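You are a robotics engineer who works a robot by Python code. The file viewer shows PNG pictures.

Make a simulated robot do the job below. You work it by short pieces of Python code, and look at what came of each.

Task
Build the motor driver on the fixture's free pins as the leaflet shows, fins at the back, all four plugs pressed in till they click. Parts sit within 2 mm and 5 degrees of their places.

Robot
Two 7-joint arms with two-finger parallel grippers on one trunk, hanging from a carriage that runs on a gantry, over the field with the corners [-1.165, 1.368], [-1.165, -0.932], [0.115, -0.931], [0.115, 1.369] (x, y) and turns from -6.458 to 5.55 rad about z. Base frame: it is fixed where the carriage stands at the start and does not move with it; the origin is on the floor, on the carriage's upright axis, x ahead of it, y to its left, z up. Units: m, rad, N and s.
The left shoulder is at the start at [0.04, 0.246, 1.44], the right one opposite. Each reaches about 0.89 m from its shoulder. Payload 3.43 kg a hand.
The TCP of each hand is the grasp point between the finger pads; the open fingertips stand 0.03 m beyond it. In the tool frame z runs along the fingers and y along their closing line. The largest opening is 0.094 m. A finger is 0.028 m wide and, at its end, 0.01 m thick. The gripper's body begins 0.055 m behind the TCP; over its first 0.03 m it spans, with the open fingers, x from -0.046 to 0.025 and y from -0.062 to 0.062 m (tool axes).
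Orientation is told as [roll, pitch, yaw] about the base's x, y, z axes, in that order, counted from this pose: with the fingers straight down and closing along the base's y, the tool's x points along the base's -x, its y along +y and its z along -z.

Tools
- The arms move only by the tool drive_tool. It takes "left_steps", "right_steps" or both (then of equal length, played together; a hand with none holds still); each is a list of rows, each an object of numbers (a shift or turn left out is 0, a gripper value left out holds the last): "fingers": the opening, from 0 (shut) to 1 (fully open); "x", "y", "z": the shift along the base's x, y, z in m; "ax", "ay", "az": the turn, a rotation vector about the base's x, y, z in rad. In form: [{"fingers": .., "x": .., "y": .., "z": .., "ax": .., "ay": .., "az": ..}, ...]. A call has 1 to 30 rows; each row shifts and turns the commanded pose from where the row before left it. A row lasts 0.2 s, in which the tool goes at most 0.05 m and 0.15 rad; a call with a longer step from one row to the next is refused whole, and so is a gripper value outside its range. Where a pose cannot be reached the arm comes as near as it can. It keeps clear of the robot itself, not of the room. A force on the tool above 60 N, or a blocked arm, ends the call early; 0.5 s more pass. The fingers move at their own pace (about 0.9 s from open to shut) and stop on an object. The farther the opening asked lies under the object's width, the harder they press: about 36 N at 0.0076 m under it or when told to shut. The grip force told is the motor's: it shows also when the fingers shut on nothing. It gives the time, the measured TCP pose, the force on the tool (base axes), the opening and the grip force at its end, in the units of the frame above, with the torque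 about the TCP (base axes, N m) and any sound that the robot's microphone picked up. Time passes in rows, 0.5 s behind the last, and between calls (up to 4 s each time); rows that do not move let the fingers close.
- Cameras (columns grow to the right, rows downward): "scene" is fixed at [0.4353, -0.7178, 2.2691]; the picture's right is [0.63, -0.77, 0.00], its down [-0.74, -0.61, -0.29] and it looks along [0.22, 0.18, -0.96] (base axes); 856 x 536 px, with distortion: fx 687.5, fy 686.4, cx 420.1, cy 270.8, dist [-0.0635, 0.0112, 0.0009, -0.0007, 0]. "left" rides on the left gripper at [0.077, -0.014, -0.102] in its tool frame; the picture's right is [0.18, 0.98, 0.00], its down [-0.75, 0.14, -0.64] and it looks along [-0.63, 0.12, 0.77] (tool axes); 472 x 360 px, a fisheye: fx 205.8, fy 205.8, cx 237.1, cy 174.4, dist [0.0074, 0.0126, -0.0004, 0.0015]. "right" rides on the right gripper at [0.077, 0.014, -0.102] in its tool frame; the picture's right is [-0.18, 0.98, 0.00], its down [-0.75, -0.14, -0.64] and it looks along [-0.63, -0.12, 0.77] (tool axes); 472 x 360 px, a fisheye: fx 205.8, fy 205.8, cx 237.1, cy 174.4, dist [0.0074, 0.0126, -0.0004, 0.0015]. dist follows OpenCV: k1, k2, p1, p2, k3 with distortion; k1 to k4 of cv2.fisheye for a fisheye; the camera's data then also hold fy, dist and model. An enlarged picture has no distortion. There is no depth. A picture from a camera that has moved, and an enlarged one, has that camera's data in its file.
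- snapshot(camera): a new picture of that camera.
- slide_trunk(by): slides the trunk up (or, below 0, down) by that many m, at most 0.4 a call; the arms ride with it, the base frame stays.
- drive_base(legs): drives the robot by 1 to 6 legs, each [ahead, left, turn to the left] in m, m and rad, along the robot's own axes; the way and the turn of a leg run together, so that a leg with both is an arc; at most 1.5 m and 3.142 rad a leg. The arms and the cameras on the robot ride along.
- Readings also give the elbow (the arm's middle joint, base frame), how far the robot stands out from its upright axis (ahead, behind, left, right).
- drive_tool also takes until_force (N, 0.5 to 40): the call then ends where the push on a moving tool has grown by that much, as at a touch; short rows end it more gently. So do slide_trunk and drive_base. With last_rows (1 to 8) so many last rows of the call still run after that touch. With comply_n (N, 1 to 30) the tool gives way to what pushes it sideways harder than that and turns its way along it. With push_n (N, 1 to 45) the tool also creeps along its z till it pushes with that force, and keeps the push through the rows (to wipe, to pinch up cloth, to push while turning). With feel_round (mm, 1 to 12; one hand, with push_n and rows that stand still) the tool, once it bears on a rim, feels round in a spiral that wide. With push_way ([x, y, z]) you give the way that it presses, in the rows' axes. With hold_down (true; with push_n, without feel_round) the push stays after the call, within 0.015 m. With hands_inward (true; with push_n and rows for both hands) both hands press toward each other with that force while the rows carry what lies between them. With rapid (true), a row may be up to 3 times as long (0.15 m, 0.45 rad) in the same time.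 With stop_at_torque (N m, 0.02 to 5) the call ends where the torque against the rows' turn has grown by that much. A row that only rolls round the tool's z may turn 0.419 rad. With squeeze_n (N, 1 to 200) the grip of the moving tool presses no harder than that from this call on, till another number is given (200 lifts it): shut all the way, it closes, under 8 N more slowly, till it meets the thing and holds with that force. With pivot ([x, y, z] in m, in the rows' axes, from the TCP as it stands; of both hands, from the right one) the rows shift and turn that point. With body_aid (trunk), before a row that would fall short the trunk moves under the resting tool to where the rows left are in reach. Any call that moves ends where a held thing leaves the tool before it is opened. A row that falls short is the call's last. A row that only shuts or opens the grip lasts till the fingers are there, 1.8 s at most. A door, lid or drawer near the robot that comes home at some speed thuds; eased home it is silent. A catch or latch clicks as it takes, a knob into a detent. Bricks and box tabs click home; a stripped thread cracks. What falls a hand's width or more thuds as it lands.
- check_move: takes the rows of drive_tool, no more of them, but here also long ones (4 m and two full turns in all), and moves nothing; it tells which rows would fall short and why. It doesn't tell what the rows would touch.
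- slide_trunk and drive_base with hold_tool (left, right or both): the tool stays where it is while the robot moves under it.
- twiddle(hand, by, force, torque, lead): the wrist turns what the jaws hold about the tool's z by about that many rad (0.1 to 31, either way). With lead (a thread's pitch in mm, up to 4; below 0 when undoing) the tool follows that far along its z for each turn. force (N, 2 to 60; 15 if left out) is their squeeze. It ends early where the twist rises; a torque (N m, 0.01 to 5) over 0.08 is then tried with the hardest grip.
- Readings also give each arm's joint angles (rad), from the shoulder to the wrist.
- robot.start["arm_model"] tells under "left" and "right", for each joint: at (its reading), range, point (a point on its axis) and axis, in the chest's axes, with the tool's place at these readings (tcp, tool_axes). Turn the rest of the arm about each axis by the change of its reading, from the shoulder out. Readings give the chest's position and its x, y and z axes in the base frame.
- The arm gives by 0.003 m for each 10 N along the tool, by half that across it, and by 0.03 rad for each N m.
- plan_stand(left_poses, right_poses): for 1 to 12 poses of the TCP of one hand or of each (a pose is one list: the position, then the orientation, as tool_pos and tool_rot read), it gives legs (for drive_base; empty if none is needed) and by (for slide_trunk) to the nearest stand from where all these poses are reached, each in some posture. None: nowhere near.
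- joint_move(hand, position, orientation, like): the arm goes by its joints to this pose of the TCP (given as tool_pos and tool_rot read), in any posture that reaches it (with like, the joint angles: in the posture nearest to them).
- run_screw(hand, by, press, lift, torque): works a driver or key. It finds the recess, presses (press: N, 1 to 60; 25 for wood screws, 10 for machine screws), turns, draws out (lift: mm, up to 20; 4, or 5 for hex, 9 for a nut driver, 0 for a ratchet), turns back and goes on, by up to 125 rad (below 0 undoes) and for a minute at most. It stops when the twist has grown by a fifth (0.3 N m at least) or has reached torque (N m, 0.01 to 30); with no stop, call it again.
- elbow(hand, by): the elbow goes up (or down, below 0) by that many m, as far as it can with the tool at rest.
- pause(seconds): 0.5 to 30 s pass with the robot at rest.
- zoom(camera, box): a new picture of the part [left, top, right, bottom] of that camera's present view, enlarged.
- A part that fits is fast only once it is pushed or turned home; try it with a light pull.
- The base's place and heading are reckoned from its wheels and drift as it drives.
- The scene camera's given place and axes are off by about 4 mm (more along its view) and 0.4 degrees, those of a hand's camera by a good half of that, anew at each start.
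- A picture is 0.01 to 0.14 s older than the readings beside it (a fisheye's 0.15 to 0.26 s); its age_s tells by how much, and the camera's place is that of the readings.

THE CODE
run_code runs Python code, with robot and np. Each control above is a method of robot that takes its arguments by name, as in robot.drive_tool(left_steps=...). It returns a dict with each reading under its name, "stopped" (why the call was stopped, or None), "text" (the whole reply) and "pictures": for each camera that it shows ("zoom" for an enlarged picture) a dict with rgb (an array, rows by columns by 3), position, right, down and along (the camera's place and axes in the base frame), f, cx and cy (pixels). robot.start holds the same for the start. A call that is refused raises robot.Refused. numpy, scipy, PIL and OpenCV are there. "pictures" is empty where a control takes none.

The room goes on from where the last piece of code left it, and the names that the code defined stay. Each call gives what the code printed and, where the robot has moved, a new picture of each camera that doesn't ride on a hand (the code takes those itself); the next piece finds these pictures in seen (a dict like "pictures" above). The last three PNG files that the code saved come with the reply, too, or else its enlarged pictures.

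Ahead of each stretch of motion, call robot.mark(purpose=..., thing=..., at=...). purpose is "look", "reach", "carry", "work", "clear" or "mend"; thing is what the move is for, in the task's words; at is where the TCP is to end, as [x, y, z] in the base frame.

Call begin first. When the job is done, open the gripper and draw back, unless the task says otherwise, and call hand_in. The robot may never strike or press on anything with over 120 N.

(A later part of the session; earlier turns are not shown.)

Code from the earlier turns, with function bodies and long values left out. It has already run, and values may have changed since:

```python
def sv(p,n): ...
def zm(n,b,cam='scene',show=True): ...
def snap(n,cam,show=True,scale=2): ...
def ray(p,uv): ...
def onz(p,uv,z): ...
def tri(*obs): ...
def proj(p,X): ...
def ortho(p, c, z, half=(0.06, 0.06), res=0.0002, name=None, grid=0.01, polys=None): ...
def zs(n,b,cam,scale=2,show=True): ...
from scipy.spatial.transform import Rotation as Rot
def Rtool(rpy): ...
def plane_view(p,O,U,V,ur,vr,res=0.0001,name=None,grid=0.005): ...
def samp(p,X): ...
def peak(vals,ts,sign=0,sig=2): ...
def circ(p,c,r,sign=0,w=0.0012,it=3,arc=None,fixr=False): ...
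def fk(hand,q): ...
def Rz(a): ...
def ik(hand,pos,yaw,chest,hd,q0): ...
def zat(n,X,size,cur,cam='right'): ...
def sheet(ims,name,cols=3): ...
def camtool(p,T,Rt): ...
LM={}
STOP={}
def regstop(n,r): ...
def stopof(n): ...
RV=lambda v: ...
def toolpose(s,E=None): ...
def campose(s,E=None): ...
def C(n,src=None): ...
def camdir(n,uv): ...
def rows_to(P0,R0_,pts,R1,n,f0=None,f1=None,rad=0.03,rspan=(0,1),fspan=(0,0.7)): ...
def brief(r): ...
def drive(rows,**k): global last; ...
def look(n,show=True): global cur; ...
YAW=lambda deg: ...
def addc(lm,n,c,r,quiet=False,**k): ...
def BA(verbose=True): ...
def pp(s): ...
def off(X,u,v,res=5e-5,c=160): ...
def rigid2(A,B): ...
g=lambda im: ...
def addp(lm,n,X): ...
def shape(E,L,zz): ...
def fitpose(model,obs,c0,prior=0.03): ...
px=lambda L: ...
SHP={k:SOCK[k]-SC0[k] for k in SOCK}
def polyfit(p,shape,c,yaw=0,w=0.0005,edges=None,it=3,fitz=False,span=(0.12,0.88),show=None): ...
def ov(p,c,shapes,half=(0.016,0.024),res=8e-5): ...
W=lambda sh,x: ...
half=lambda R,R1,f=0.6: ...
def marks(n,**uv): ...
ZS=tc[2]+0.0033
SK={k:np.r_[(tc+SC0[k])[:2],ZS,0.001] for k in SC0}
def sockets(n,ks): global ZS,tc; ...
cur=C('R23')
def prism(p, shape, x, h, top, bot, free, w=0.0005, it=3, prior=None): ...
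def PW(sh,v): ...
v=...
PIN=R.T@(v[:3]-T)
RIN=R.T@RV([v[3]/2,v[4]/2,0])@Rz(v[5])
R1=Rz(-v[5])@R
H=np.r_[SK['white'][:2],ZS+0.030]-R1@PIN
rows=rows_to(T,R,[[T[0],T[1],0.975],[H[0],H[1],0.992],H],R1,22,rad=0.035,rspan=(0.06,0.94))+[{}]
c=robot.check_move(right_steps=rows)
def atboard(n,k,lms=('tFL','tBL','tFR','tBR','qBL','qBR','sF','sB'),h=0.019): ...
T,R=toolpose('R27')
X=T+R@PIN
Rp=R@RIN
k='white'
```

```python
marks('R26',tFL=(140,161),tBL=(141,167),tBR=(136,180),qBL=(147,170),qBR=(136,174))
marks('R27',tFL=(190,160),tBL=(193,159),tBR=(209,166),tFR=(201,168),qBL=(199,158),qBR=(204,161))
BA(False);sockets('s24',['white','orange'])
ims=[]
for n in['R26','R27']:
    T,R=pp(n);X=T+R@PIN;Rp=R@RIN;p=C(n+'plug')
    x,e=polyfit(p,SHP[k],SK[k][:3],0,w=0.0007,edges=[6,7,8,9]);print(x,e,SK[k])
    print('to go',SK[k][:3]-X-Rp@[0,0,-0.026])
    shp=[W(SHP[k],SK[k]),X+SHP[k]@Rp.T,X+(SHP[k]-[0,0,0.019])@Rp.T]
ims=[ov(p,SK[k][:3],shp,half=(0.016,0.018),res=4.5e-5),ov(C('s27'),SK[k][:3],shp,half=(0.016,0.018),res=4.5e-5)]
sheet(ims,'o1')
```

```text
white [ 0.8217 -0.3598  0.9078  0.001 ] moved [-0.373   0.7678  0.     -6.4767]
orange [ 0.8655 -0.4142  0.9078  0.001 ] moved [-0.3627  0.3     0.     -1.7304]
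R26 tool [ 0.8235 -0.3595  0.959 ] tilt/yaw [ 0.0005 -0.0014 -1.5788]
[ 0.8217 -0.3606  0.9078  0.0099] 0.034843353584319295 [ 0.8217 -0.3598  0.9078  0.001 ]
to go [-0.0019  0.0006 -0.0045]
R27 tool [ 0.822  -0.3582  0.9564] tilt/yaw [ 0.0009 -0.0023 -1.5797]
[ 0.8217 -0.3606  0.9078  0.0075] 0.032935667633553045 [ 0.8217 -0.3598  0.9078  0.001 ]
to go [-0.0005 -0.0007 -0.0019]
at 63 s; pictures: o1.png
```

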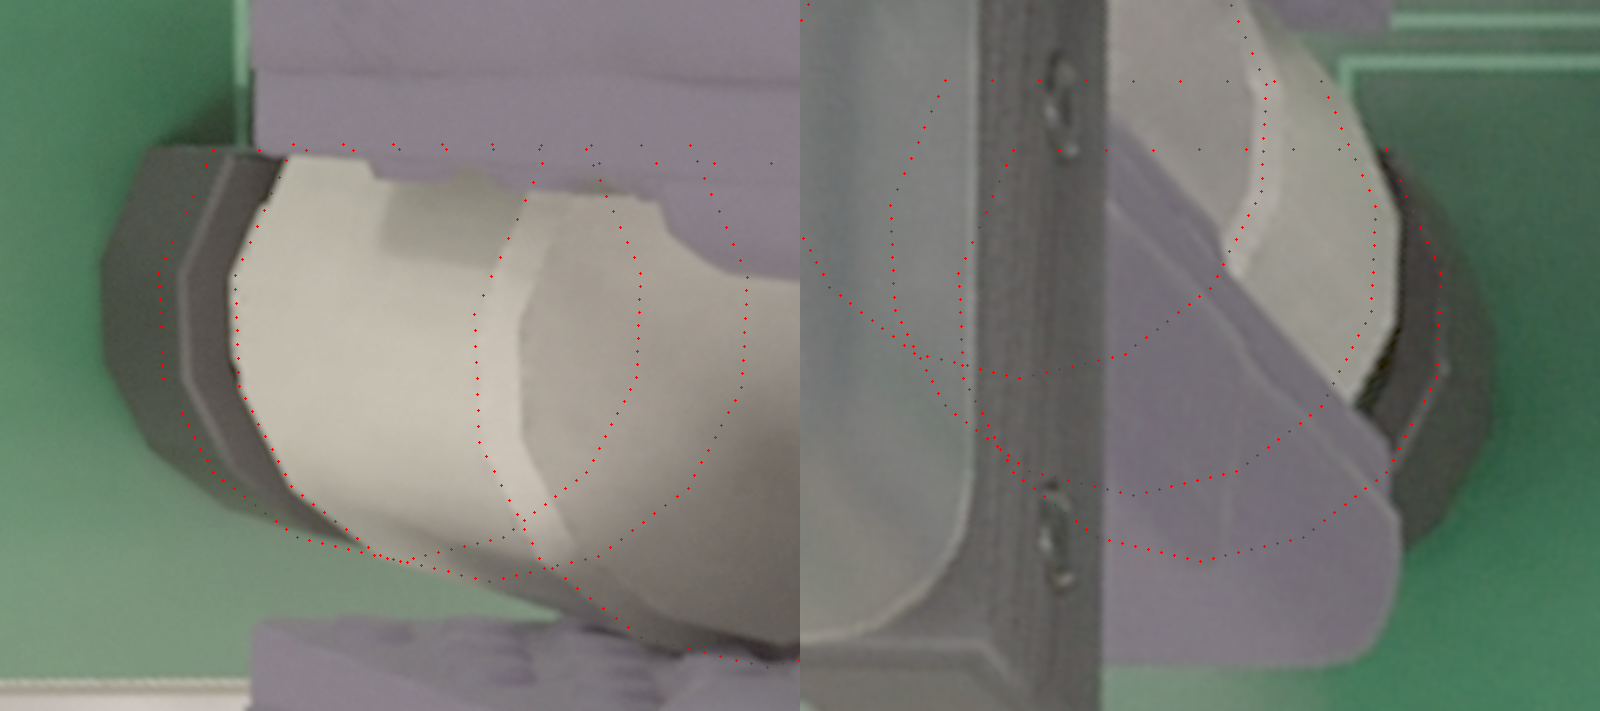

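```python
last=robot.pause(seconds=1.0);brief(last)
look('R28',show=False)
atboard('R28','white')
zm('s28',[385,195,450,255],show=False)
T,R=toolpose('R28');X=T+R@PIN;Rp=R@RIN;k='white'
ov(C('s28'),SK[k][:3],[W(SHP[k],SK[k]),X+SHP[k]@Rp.T,X+(SHP[k]-[0,0,0.019])@Rp.T],half=(0.02,0.02),res=5e-5).save('o3.png')
```

```text
time_s: 64.3
right_tool_pos: [0.8218, -0.3584, 0.9561]
right_tool_rot: [0.002, 0.0, -1.584]
right_ft_force: [-0.5, -1.4, 0.0]
right_mean force: [-0.04, -0.43, 0.28]
right_wrist_torque: [-0.03, -0.03, -0.03]
right_gripper_width: 0.0173
right_grasp_force: 35.8
right_joint angles: [-0.588, 2.278, -0.735, 1.702, -0.108, 0.44, -1.62]
right_elbow: [0.6406, -0.3792, 1.4583]
R28 T [ 0.8218 -0.3584  0.9561] T from cam [ 0.8221 -0.36    0.9572] rot diff [ 0.0014  0.0011 -0.002 ]
to go by readings [-0.0005  0.0004 -0.0022] [-0.0015 -0.0077 -0.0062]
at 64 s; pictures: scene, o1.png, o2.png, o3.png
```

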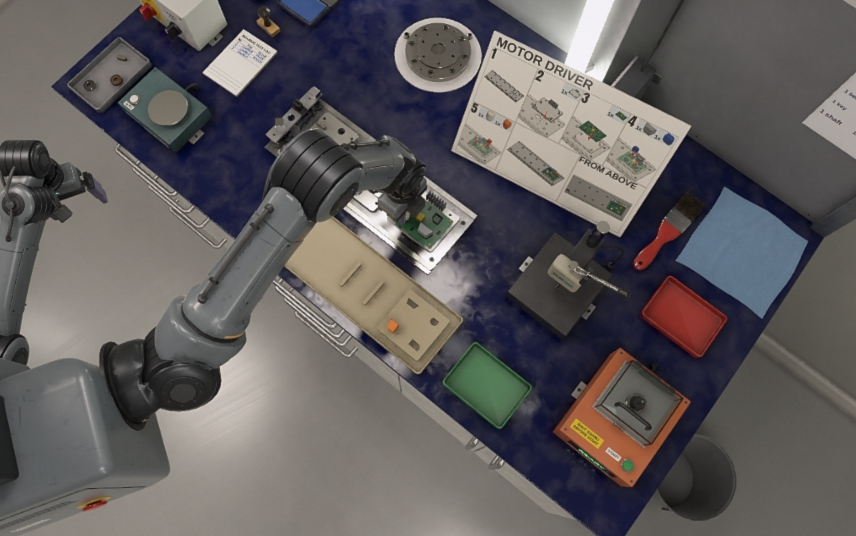

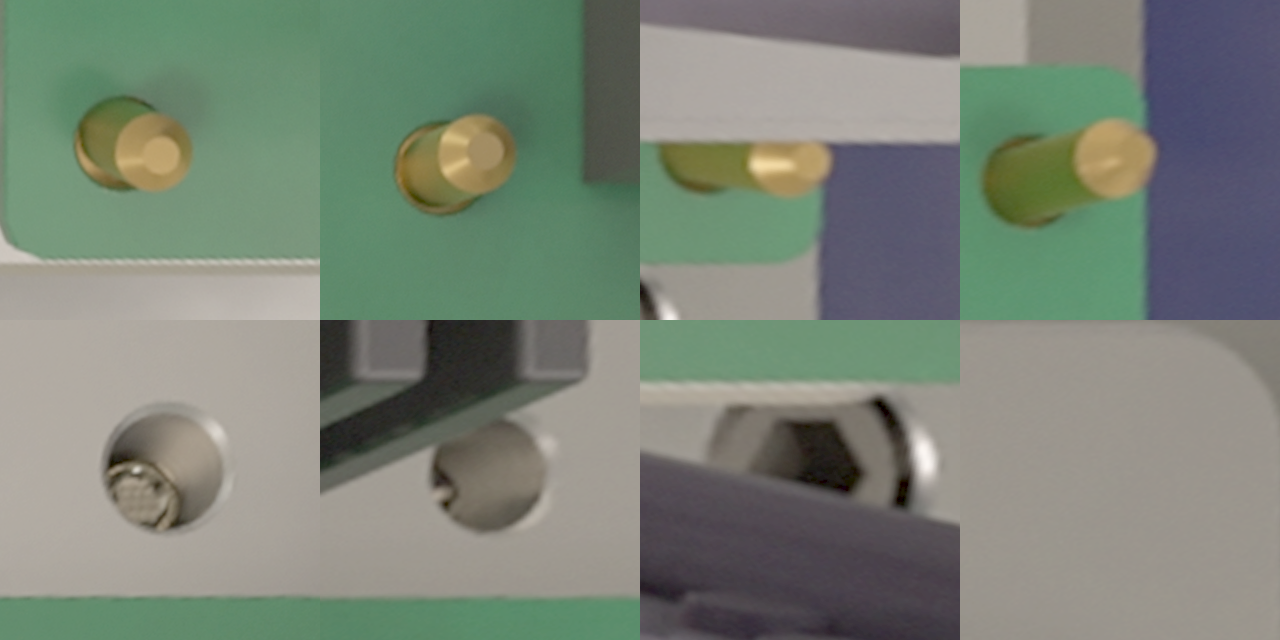

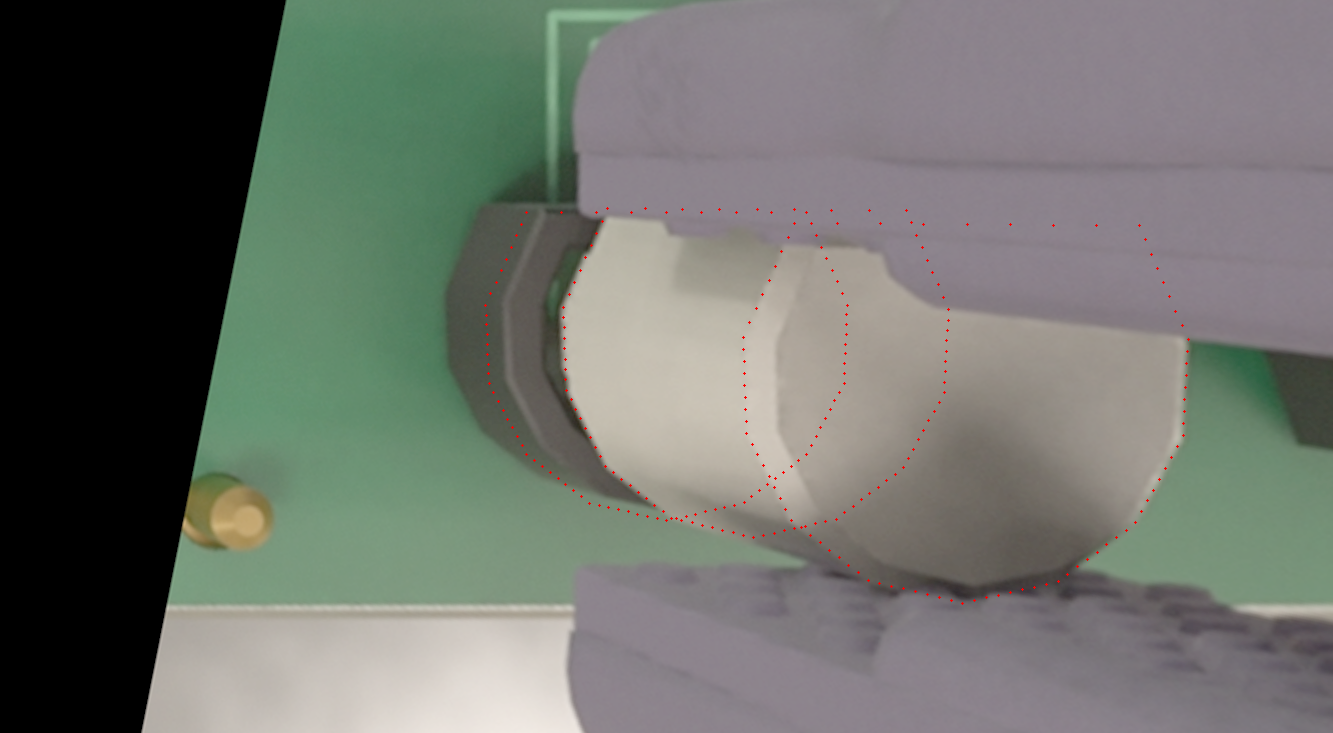

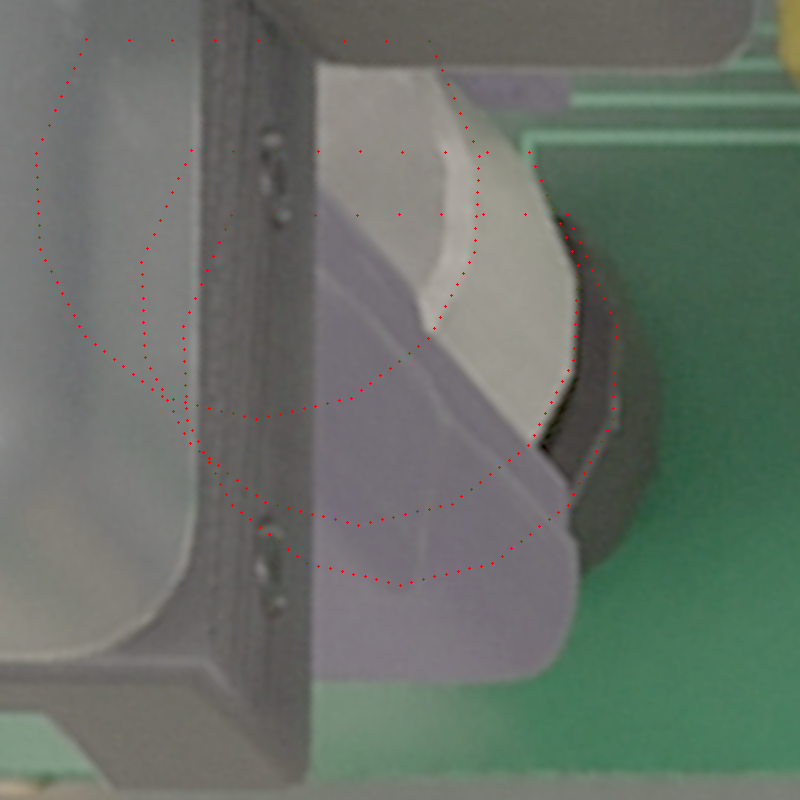

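```python
drive([{'x':-0.0003,'z':-0.001}]+[{'z':-0.0015}]*12,until_force=20)
look('R29',show=False)
atboard('R29','white')
zm('s29',[385,195,450,255])
```

```text
time_s: 67.2
right_tool_pos: [0.8221, -0.3589, 0.9473]
right_tool_rot: [-0.002, -0.004, -1.584]
right_ft_force: [-0.4, -2.1, 2.9]
right_wrist_torque: [0.0, 0.0, -0.01]
right_gripper_width: 0.0173
right_grasp_force: 36.4
right_joint angles: [-0.611, 2.262, -0.714, 1.689, -0.115, 0.433, -1.621]
right_elbow: [0.6406, -0.3793, 1.453]
right joints allow a turn about the tool's z of: [5.061, -1.745]
heard: snap
stopped in row 12 (right hand): the force on the tool changed by as much as was asked; the commanded pose now lies on the row's line, as far along as the tool got
R29 T [ 0.8221 -0.3589  0.9473] T from cam [ 0.8213 -0.3599  0.9489] rot diff [-0.0007  0.0016 -0.0025]
to go by readings [-0.      0.0007  0.0064] [-0.0043 -0.004  -0.006 ]
at 67 s; pictures: scene, o1.png, o2.png, s29.png
```

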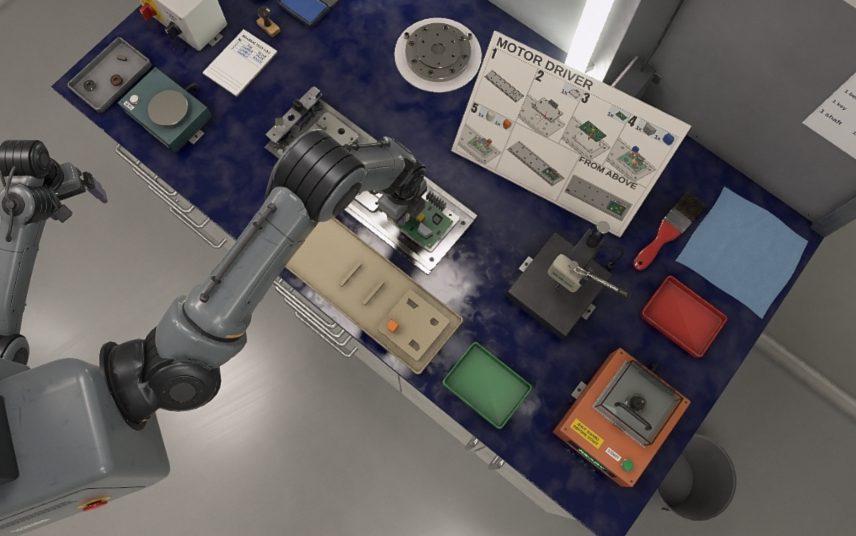

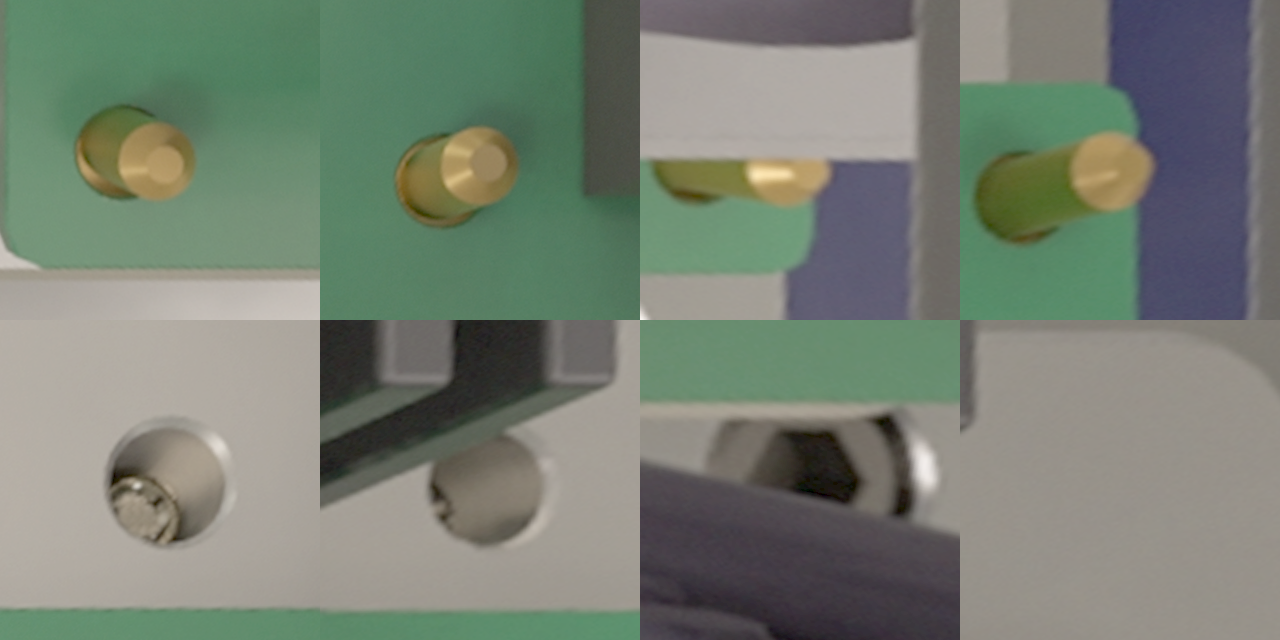

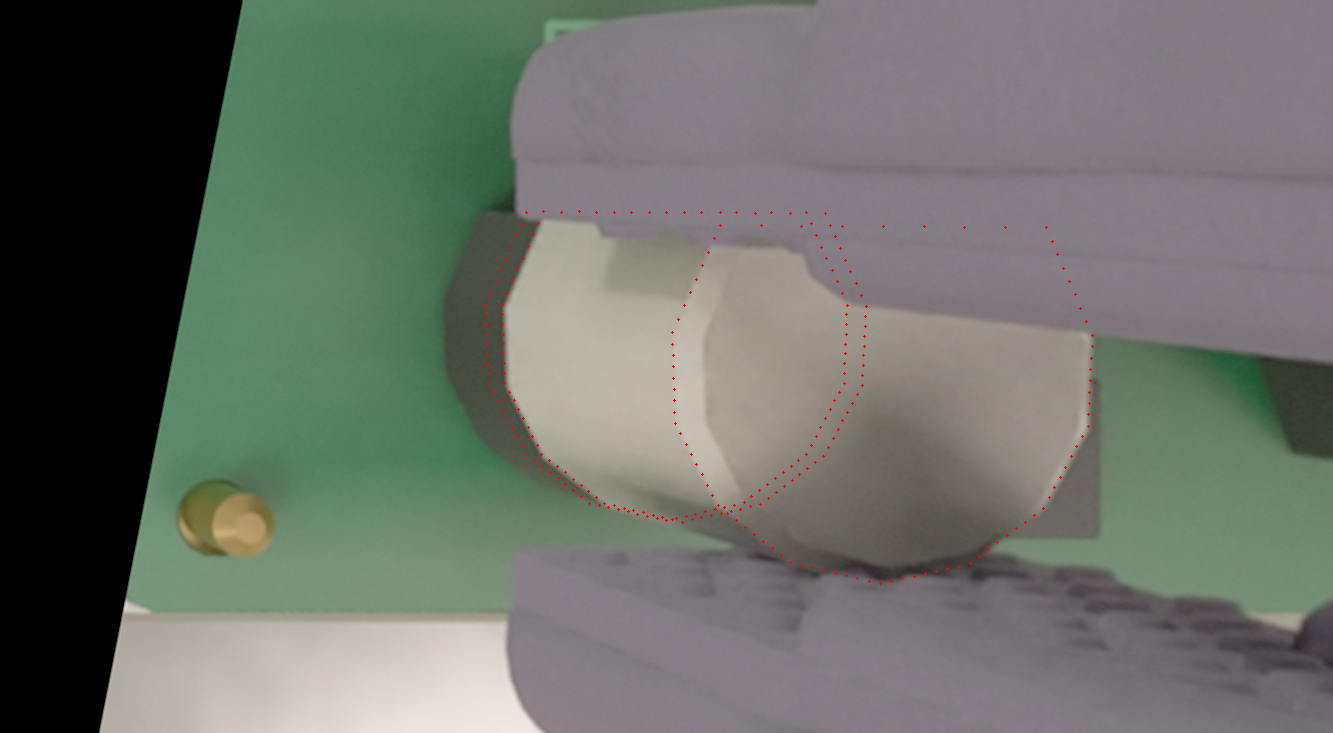

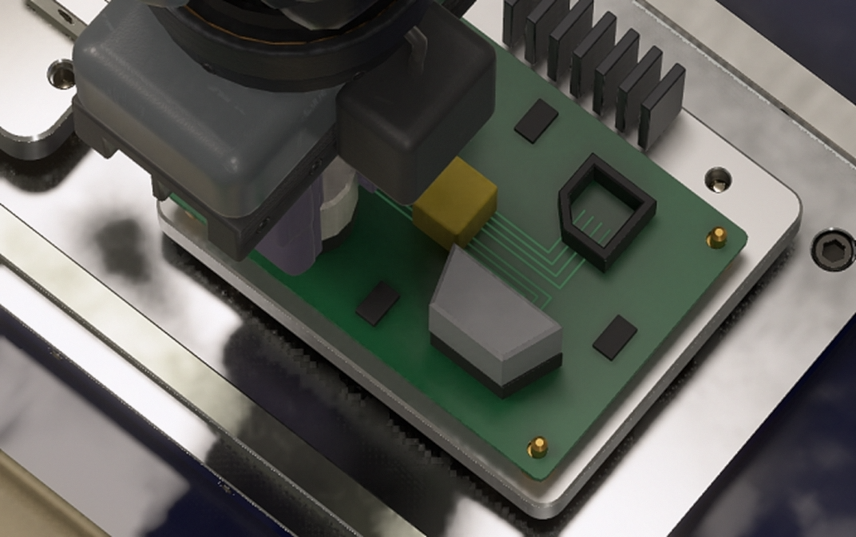

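```python
del STOP['R28']
T,R=toolpose('R29');T=T+[0,0,-0.001];del STOP['R29']
G=LM['Porange']+[0,0,0.039]
robot.mark(purpose='clear',thing='white plug',at=[float(T[0]),float(T[1]),0.975])
drive([{'fingers':0.030/0.094}])
robot.mark(purpose='reach',thing='orange plug',at=(LM['Porange']+[0,0,0.0205]).tolist())
drive(rows_to(T,R,[[T[0],T[1],0.988],[G[0],G[1],0.97],G],half(R,YAW(270)),11,rad=0.03)+[{},{}])
look('R30')
zm('s30',[385,180,480,270])
k='orange';zat('R30P'+k,LM['P'+k],64,cur);ov(C('R30P'+k),LM['P'+k],PW(SHP[k],np.r_[LM['P'+k],0,0,0,0.017]),half=(0.016,0.024),res=5e-5).save('o1.png')
```

```text
time_s: 67.9
right_tool_pos: [0.8203, -0.3576, 0.9466]
right_tool_rot: [-0.002, -0.004, -1.584]
right_ft_force: [-0.2, -0.9, -0.3]
right_mean force: [0.33, -0.88, 1.73]
right_wrist_torque: [-0.01, -0.01, -0.02]
right_gripper_width: 0.0296
right_grasp_force: 0.1
right_joint angles: [-0.614, 2.26, -0.71, 1.689, -0.115, 0.429, -1.621]
right_elbow: [0.6406, -0.3793, 1.453]
right joints allow a turn about the tool's z of: [5.061, -1.745]
time_s: 70.6
right_tool_pos: [0.6304, -0.485, 0.9307]
right_tool_rot: [0.001, 0.0, -1.572]
right_ft_force: [-0.1, 0.4, 0.3]
right_mean force: [-0.07, -0.15, -0.17]
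right_wrist_torque: [0.01, -0.01, 0.02]
right_gripper_width: 0.0296
right_grasp_force: 0.0
right_joint angles: [-0.319, 2.251, -1.332, 2.222, 0.131, -0.005, -1.939]
right_elbow: [0.6155, -0.4387, 1.4803]
right joints allow a turn about the tool's z of: [5.061, -1.047]
R30 T [ 0.6304 -0.485   0.9307] T from cam [ 0.63   -0.4875  0.9305] rot diff [-0.      0.0006  0.0005]
at 71 s; pictures: scene, R30.png, s30.png, o1.png
```

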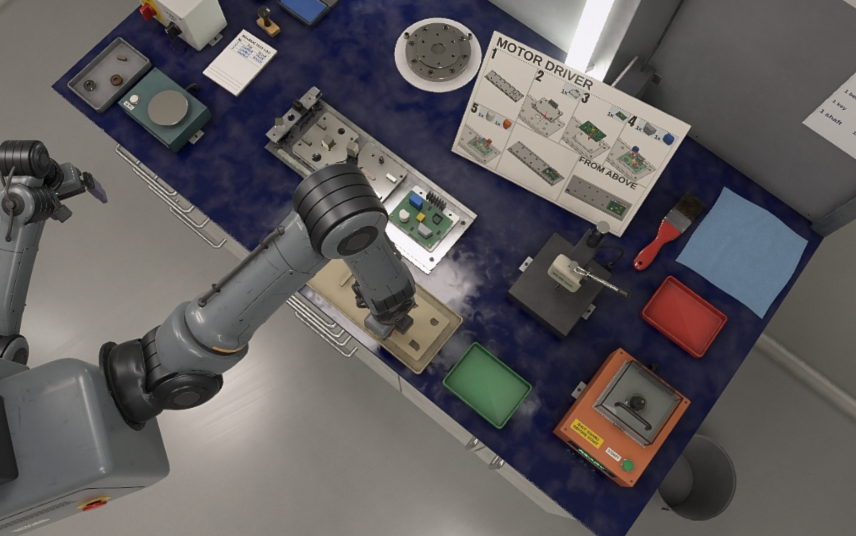

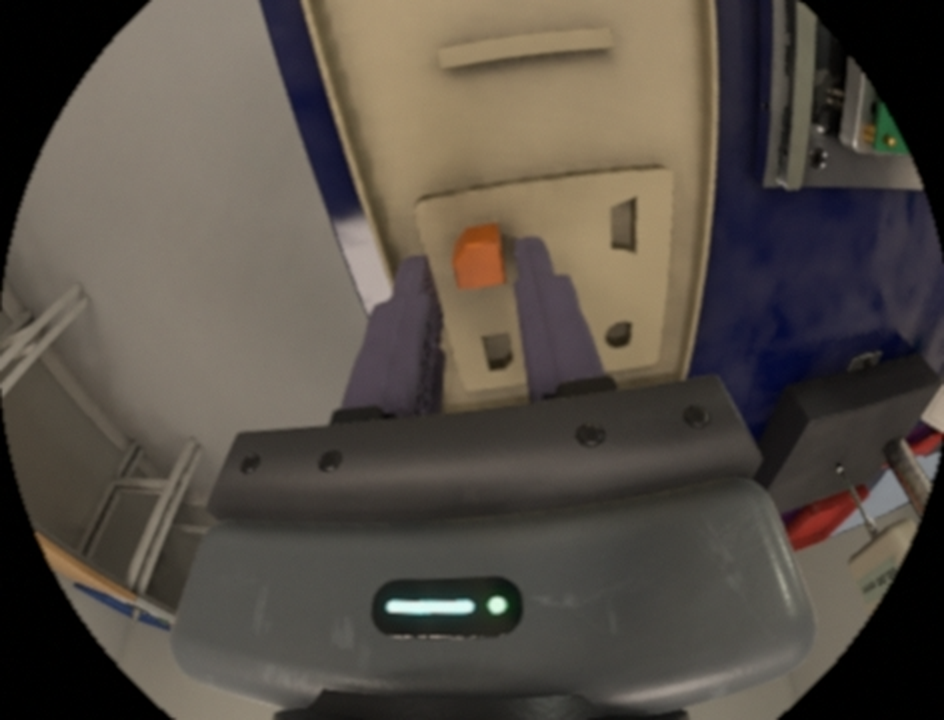

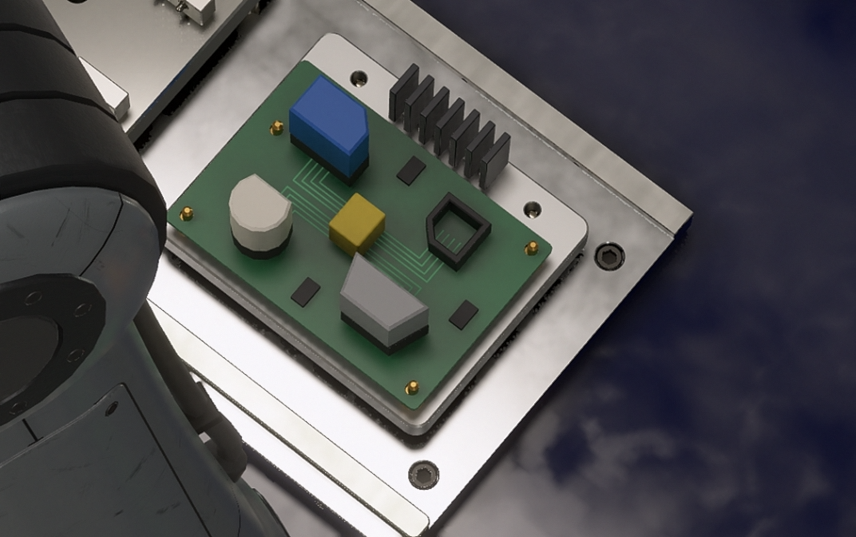

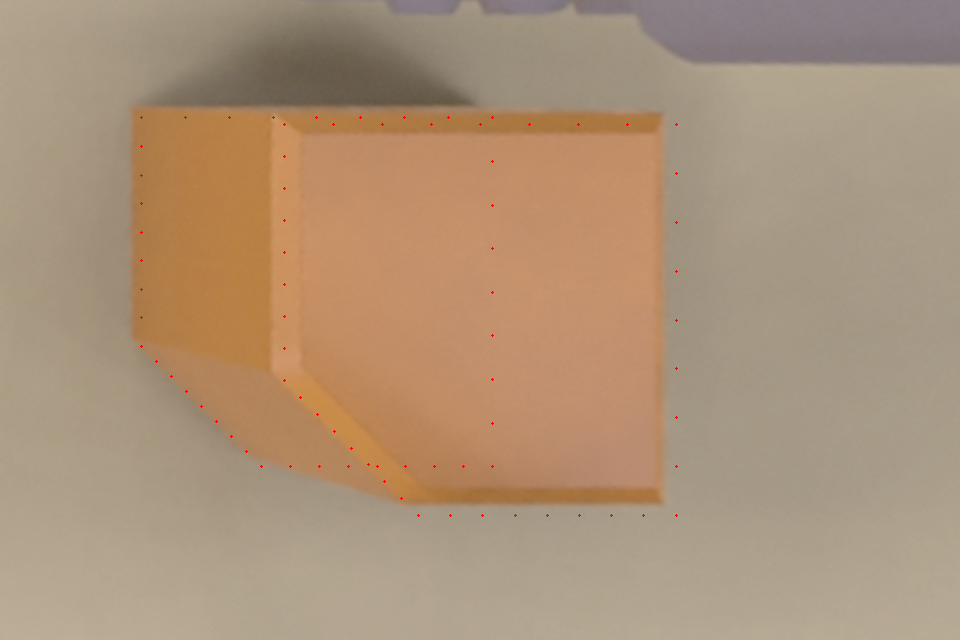

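```python
x,e=polyfit(C('R30Porange'),SHP[k],LM['Porange']+[0.0006,0.0006,0],0,w=0.0003);print(x,e)
T,R=pp('R30');G=x[:3]+[0,0,0.0205]
robot.mark(purpose='reach',thing='orange plug',at=G.tolist())
drive(rows_to(T,R,[G],R,3)+[{'fingers':0.0}])
look('R31',show=False)
zat('R31P'+k,LM['P'+k],72,cur);ov(C('R31P'+k),LM['P'+k],PW(SHP[k],np.r_[LM['P'+k],0,0,0,0.017]),half=(0.016,0.024),res=5e-5).save('o3.png')
if 0.017<last['right_gripper_width']<0.021:
    T,R=toolpose('R31');PIN=np.array([0,0,0.0205]);RIN=R.T
    sockets('s30',['orange'])
    H=np.r_[SK[k][:2],ZS+0.028]-R@PIN;print(H)
    robot.mark(purpose='carry',thing='orange plug to its socket',at=[float(H[0]),float(H[1]),0.946])
    drive(rows_to(T,R,[[T[0],T[1],0.978],[H[0],H[1],0.99],H],R,12,rad=0.03)+[{},{}])
    look('R32',show=False)
    atboard('R32','orange',h=0.017)
```

```text
[ 0.6308 -0.4862  0.8905 -0.0003] 0.03263657792915637
R30 tool [ 0.6302 -0.4862  0.9306] tilt/yaw [ 0.     -0.0013 -1.5723]
time_s: 72.2
right_tool_pos: [0.6318, -0.4855, 0.9103]
right_tool_rot: [0.001, 0.003, -1.573]
right_ft_force: [1.0, 1.0, 0.0]
right_wrist_torque: [-0.01, -0.02, 0.0]
right_gripper_width: 0.0182
right_grasp_force: 35.4
right_joint angles: [-0.33, 2.187, -1.306, 2.187, 0.112, -0.033, -1.939]
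right_elbow: [0.624, -0.4474, 1.4576]
right joints allow a turn about the tool's z of: [5.061, -1.047]
R31 T [ 0.6318 -0.4855  0.9103] T from cam [ 0.6303 -0.4878  0.9109] rot diff [0.0018 0.0025 0.0003]
orange [ 0.8655 -0.4141  0.9078  0.001 ] moved [-0.337   0.3818  0.     -0.9951]
[ 0.8655 -0.4142  0.9563]
time_s: 75.1
right_tool_pos: [0.8651, -0.4131, 0.9545]
right_tool_rot: [0.001, 0.003, -1.573]
right_ft_force: [-0.1, -0.4, 0.2]
right_mean force: [0.29, -0.19, -0.45]
right_wrist_torque: [0.0, -0.01, 0.0]
right_gripper_width: 0.0182
right_grasp_force: 36.1
right_joint angles: [-0.59, 2.178, -0.806, 1.51, -0.084, 0.555, -1.724]
right_elbow: [0.6474, -0.404, 1.4339]
right joints allow a turn about the tool's z of: [5.411, -1.745]
R32 T [ 0.8651 -0.4131  0.9545] T from cam [ 0.8639 -0.4145  0.9564] rot diff [0.0006 0.0001 0.0001]
to go by readings [ 0.001  -0.0004 -0.0031] [0.0006 0.0012 0.0001]
at 75 s; pictures: scene, o3.png, o1.png, o2.png
```

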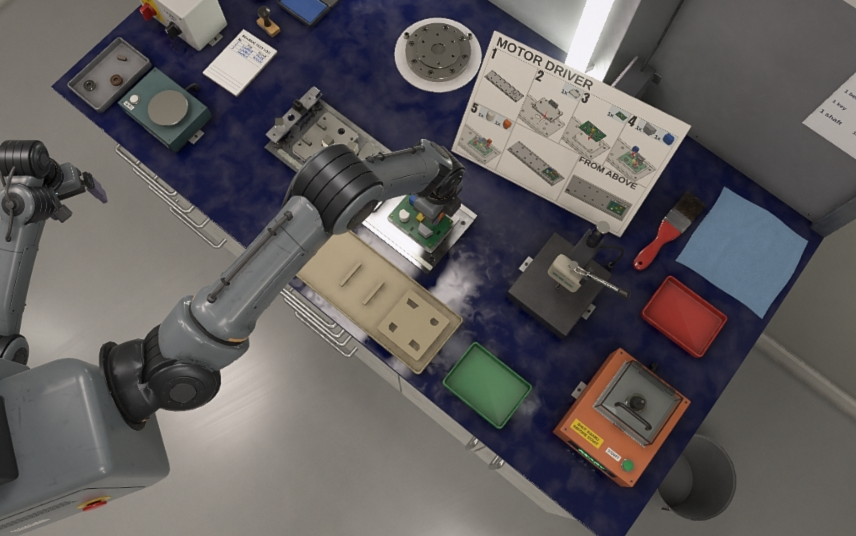

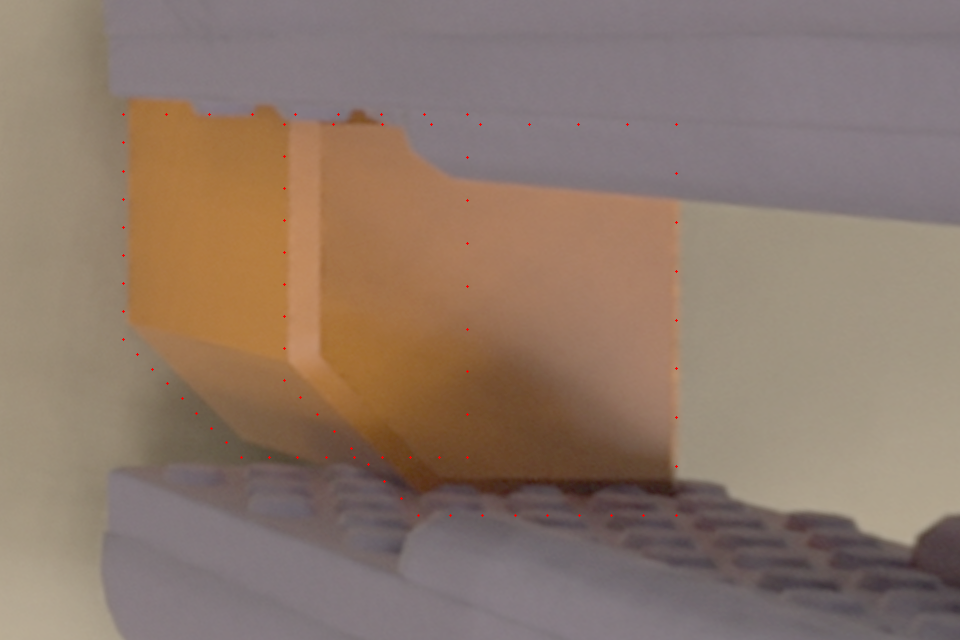

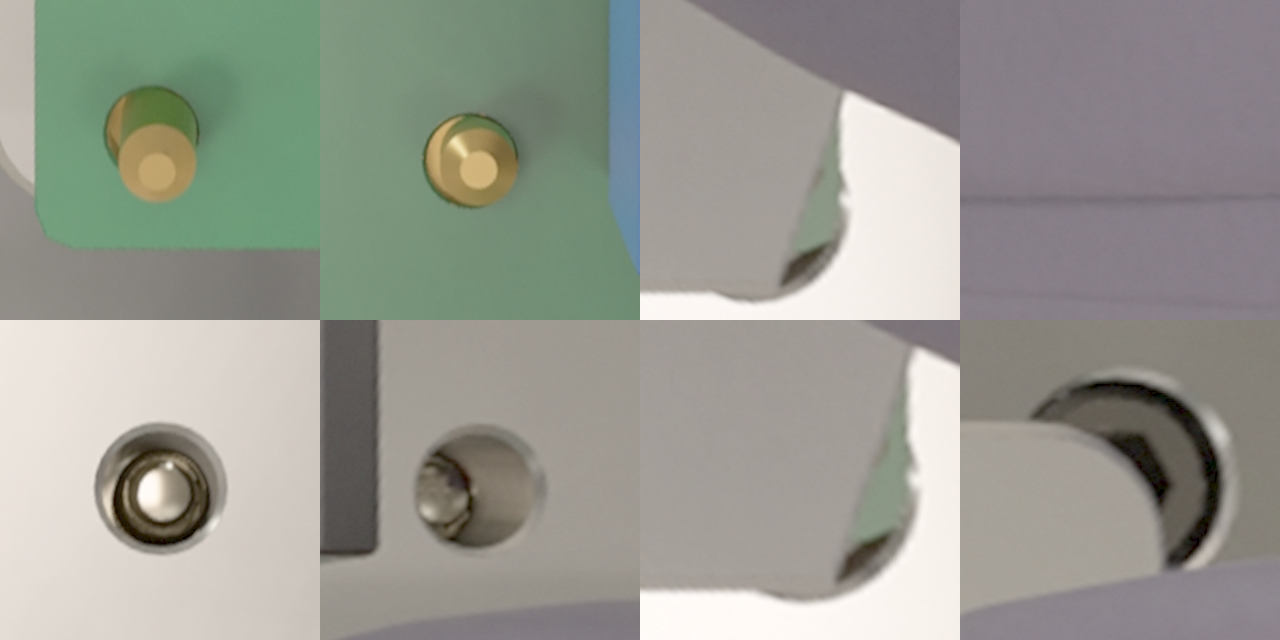

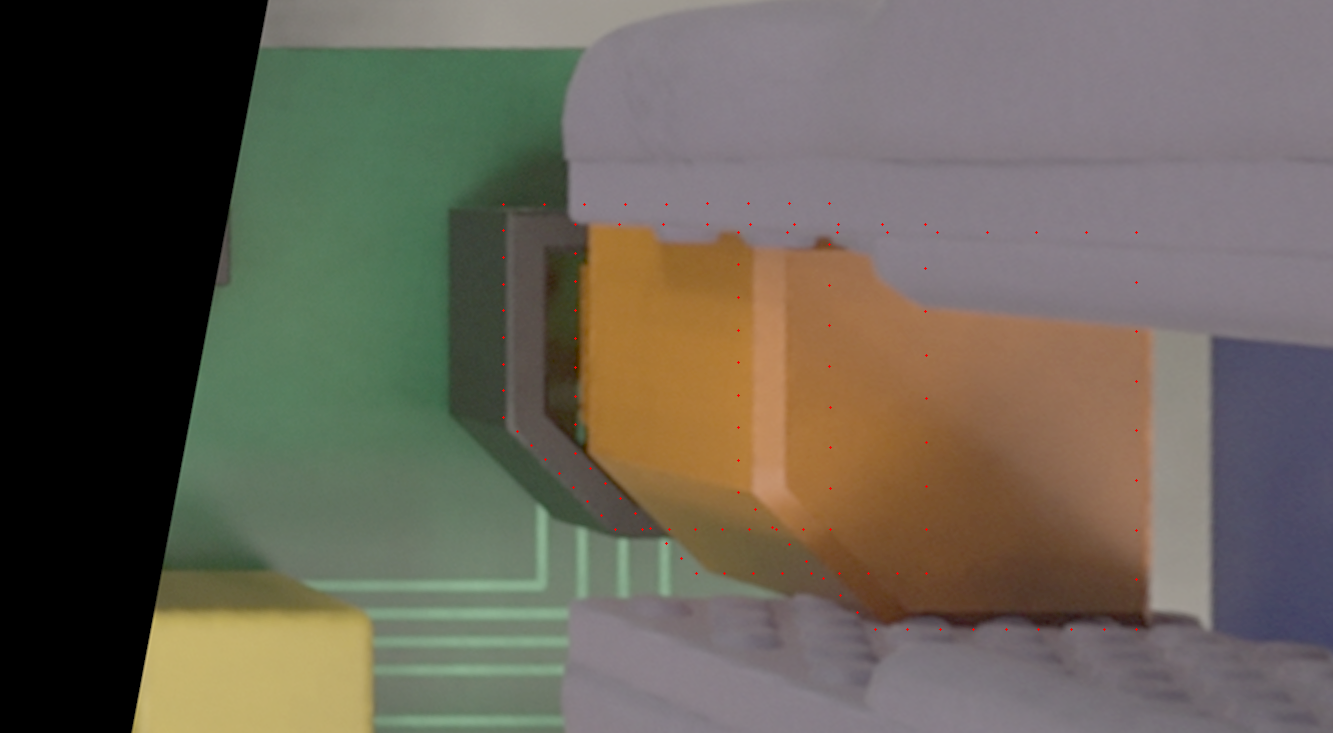

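```python
T,R=toolpose('R31');PIN=R.T@(LM['Porange']+[0.00095,-0.0002,0]-T);print(PIN)
T,R=toolpose('R32');X=T+R@PIN;Rp=R@RIN;Sk=SK[k]+[-0.00035,-0.0002,0,0]
d=Sk[:3]-X-Rp@[0,0,-0.024];print('to go',d)
zm('s32',[405,195,470,255],show=False)
shp=[W(SHP[k],Sk),X+SHP[k]@Rp.T,X+(SHP[k]-[0,0,0.017])@Rp.T]
sheet([ov(C('R32plug'),SK[k][:3],shp,half=(0.02,0.018),res=4.5e-5),ov(C('s32'),SK[k][:3],[s+[0.00035,0.0002,0] for s in shp],half=(0.02,0.018),res=4.5e-5)],'o1')
```

```text
[-0.0005  0.0001  0.0201]
to go [ 0.0006 -0.0001 -0.0035]
at 75 s; pictures: o1.png
```

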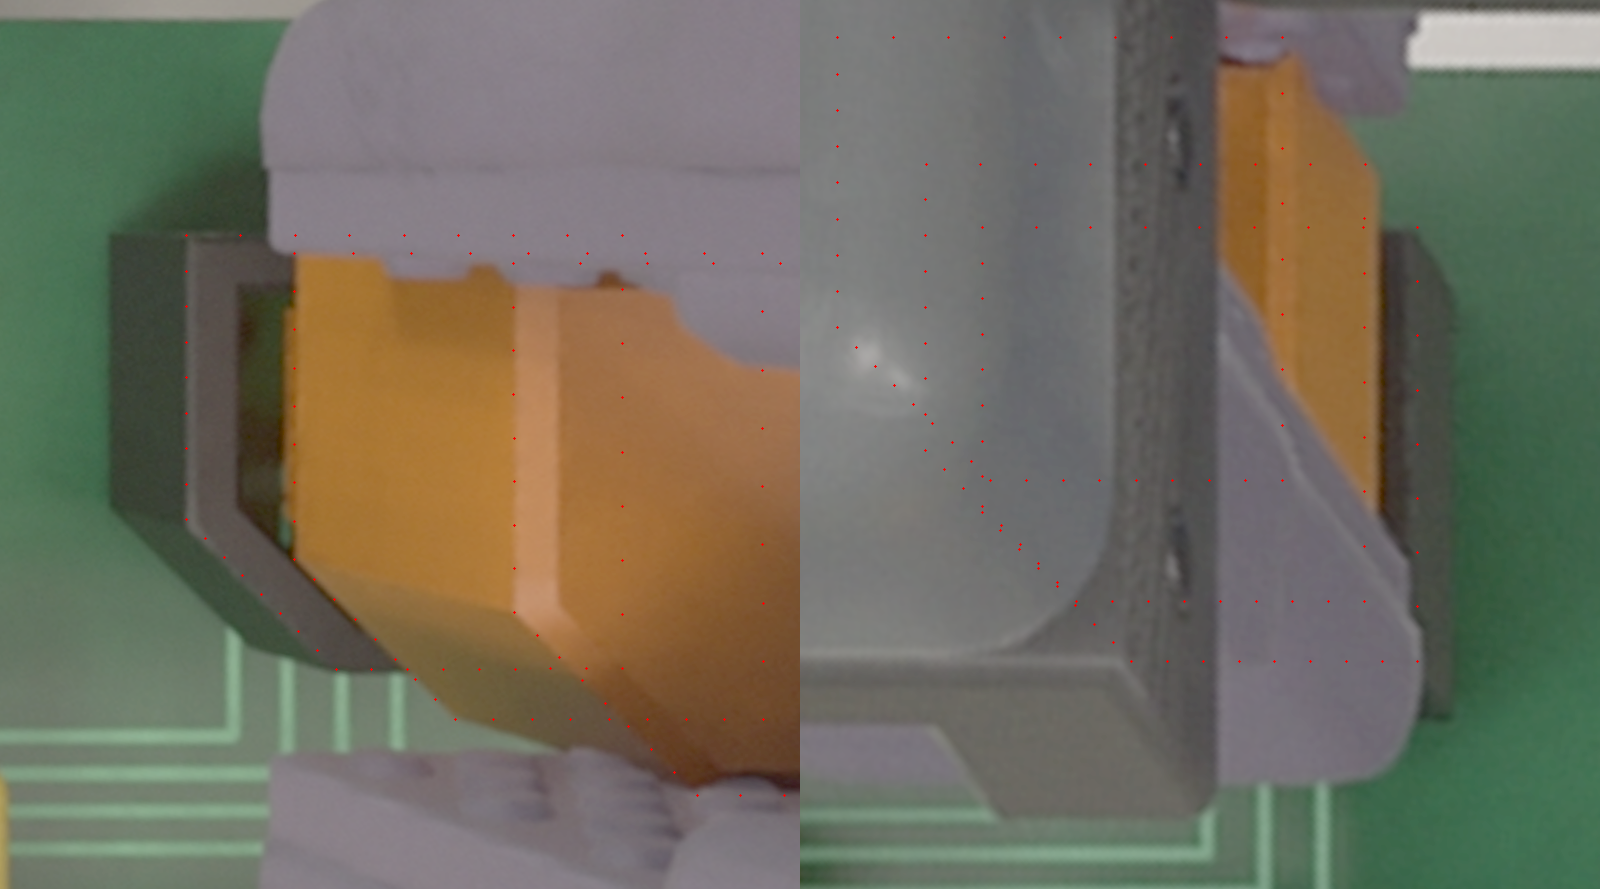

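```python
robot.mark(purpose='work',thing='orange plug into its socket',at=[0.8652,-0.4135,0.9455])
drive([{'x':0.0007,'y':0.0003,'z':-0.0007},{'z':-0.0007},{'z':-0.0008}]+[{'z':-0.0015}]*12,until_force=20)
look('R33',show=False)
atboard('R33','orange',h=0.017)
zm('s33',[395,195,470,260])
```

```text
time_s: 78.5
right_tool_pos: [0.8657, -0.4129, 0.947]
right_tool_rot: [0.001, -0.001, -1.575]
right_ft_force: [-1.3, -1.0, 3.7]
right_wrist_torque: [-0.03, 0.02, 0.0]
right_gripper_width: 0.0182
right_grasp_force: 36.5
right_joint angles: [-0.616, 2.161, -0.78, 1.494, -0.089, 0.548, -1.728]
right_elbow: [0.65, -0.4048, 1.4258]
right joints allow a turn about the tool's z of: [5.411, -1.745]
heard: snap
stopped in row 14 (right hand): the force on the tool changed by as much as was asked; the commanded pose now lies on the row's line, as far along as the tool got
R33 T [ 0.8657 -0.4129  0.947 ] T from cam [ 0.8656 -0.4132  0.9461] rot diff [-0.0011  0.0011 -0.0001]
to go by readings [-0.0003 -0.0005  0.0054] [-0.0025  0.0007 -0.0018]
at 78 s; pictures: scene, o1.png, o2.png, s33.png
```

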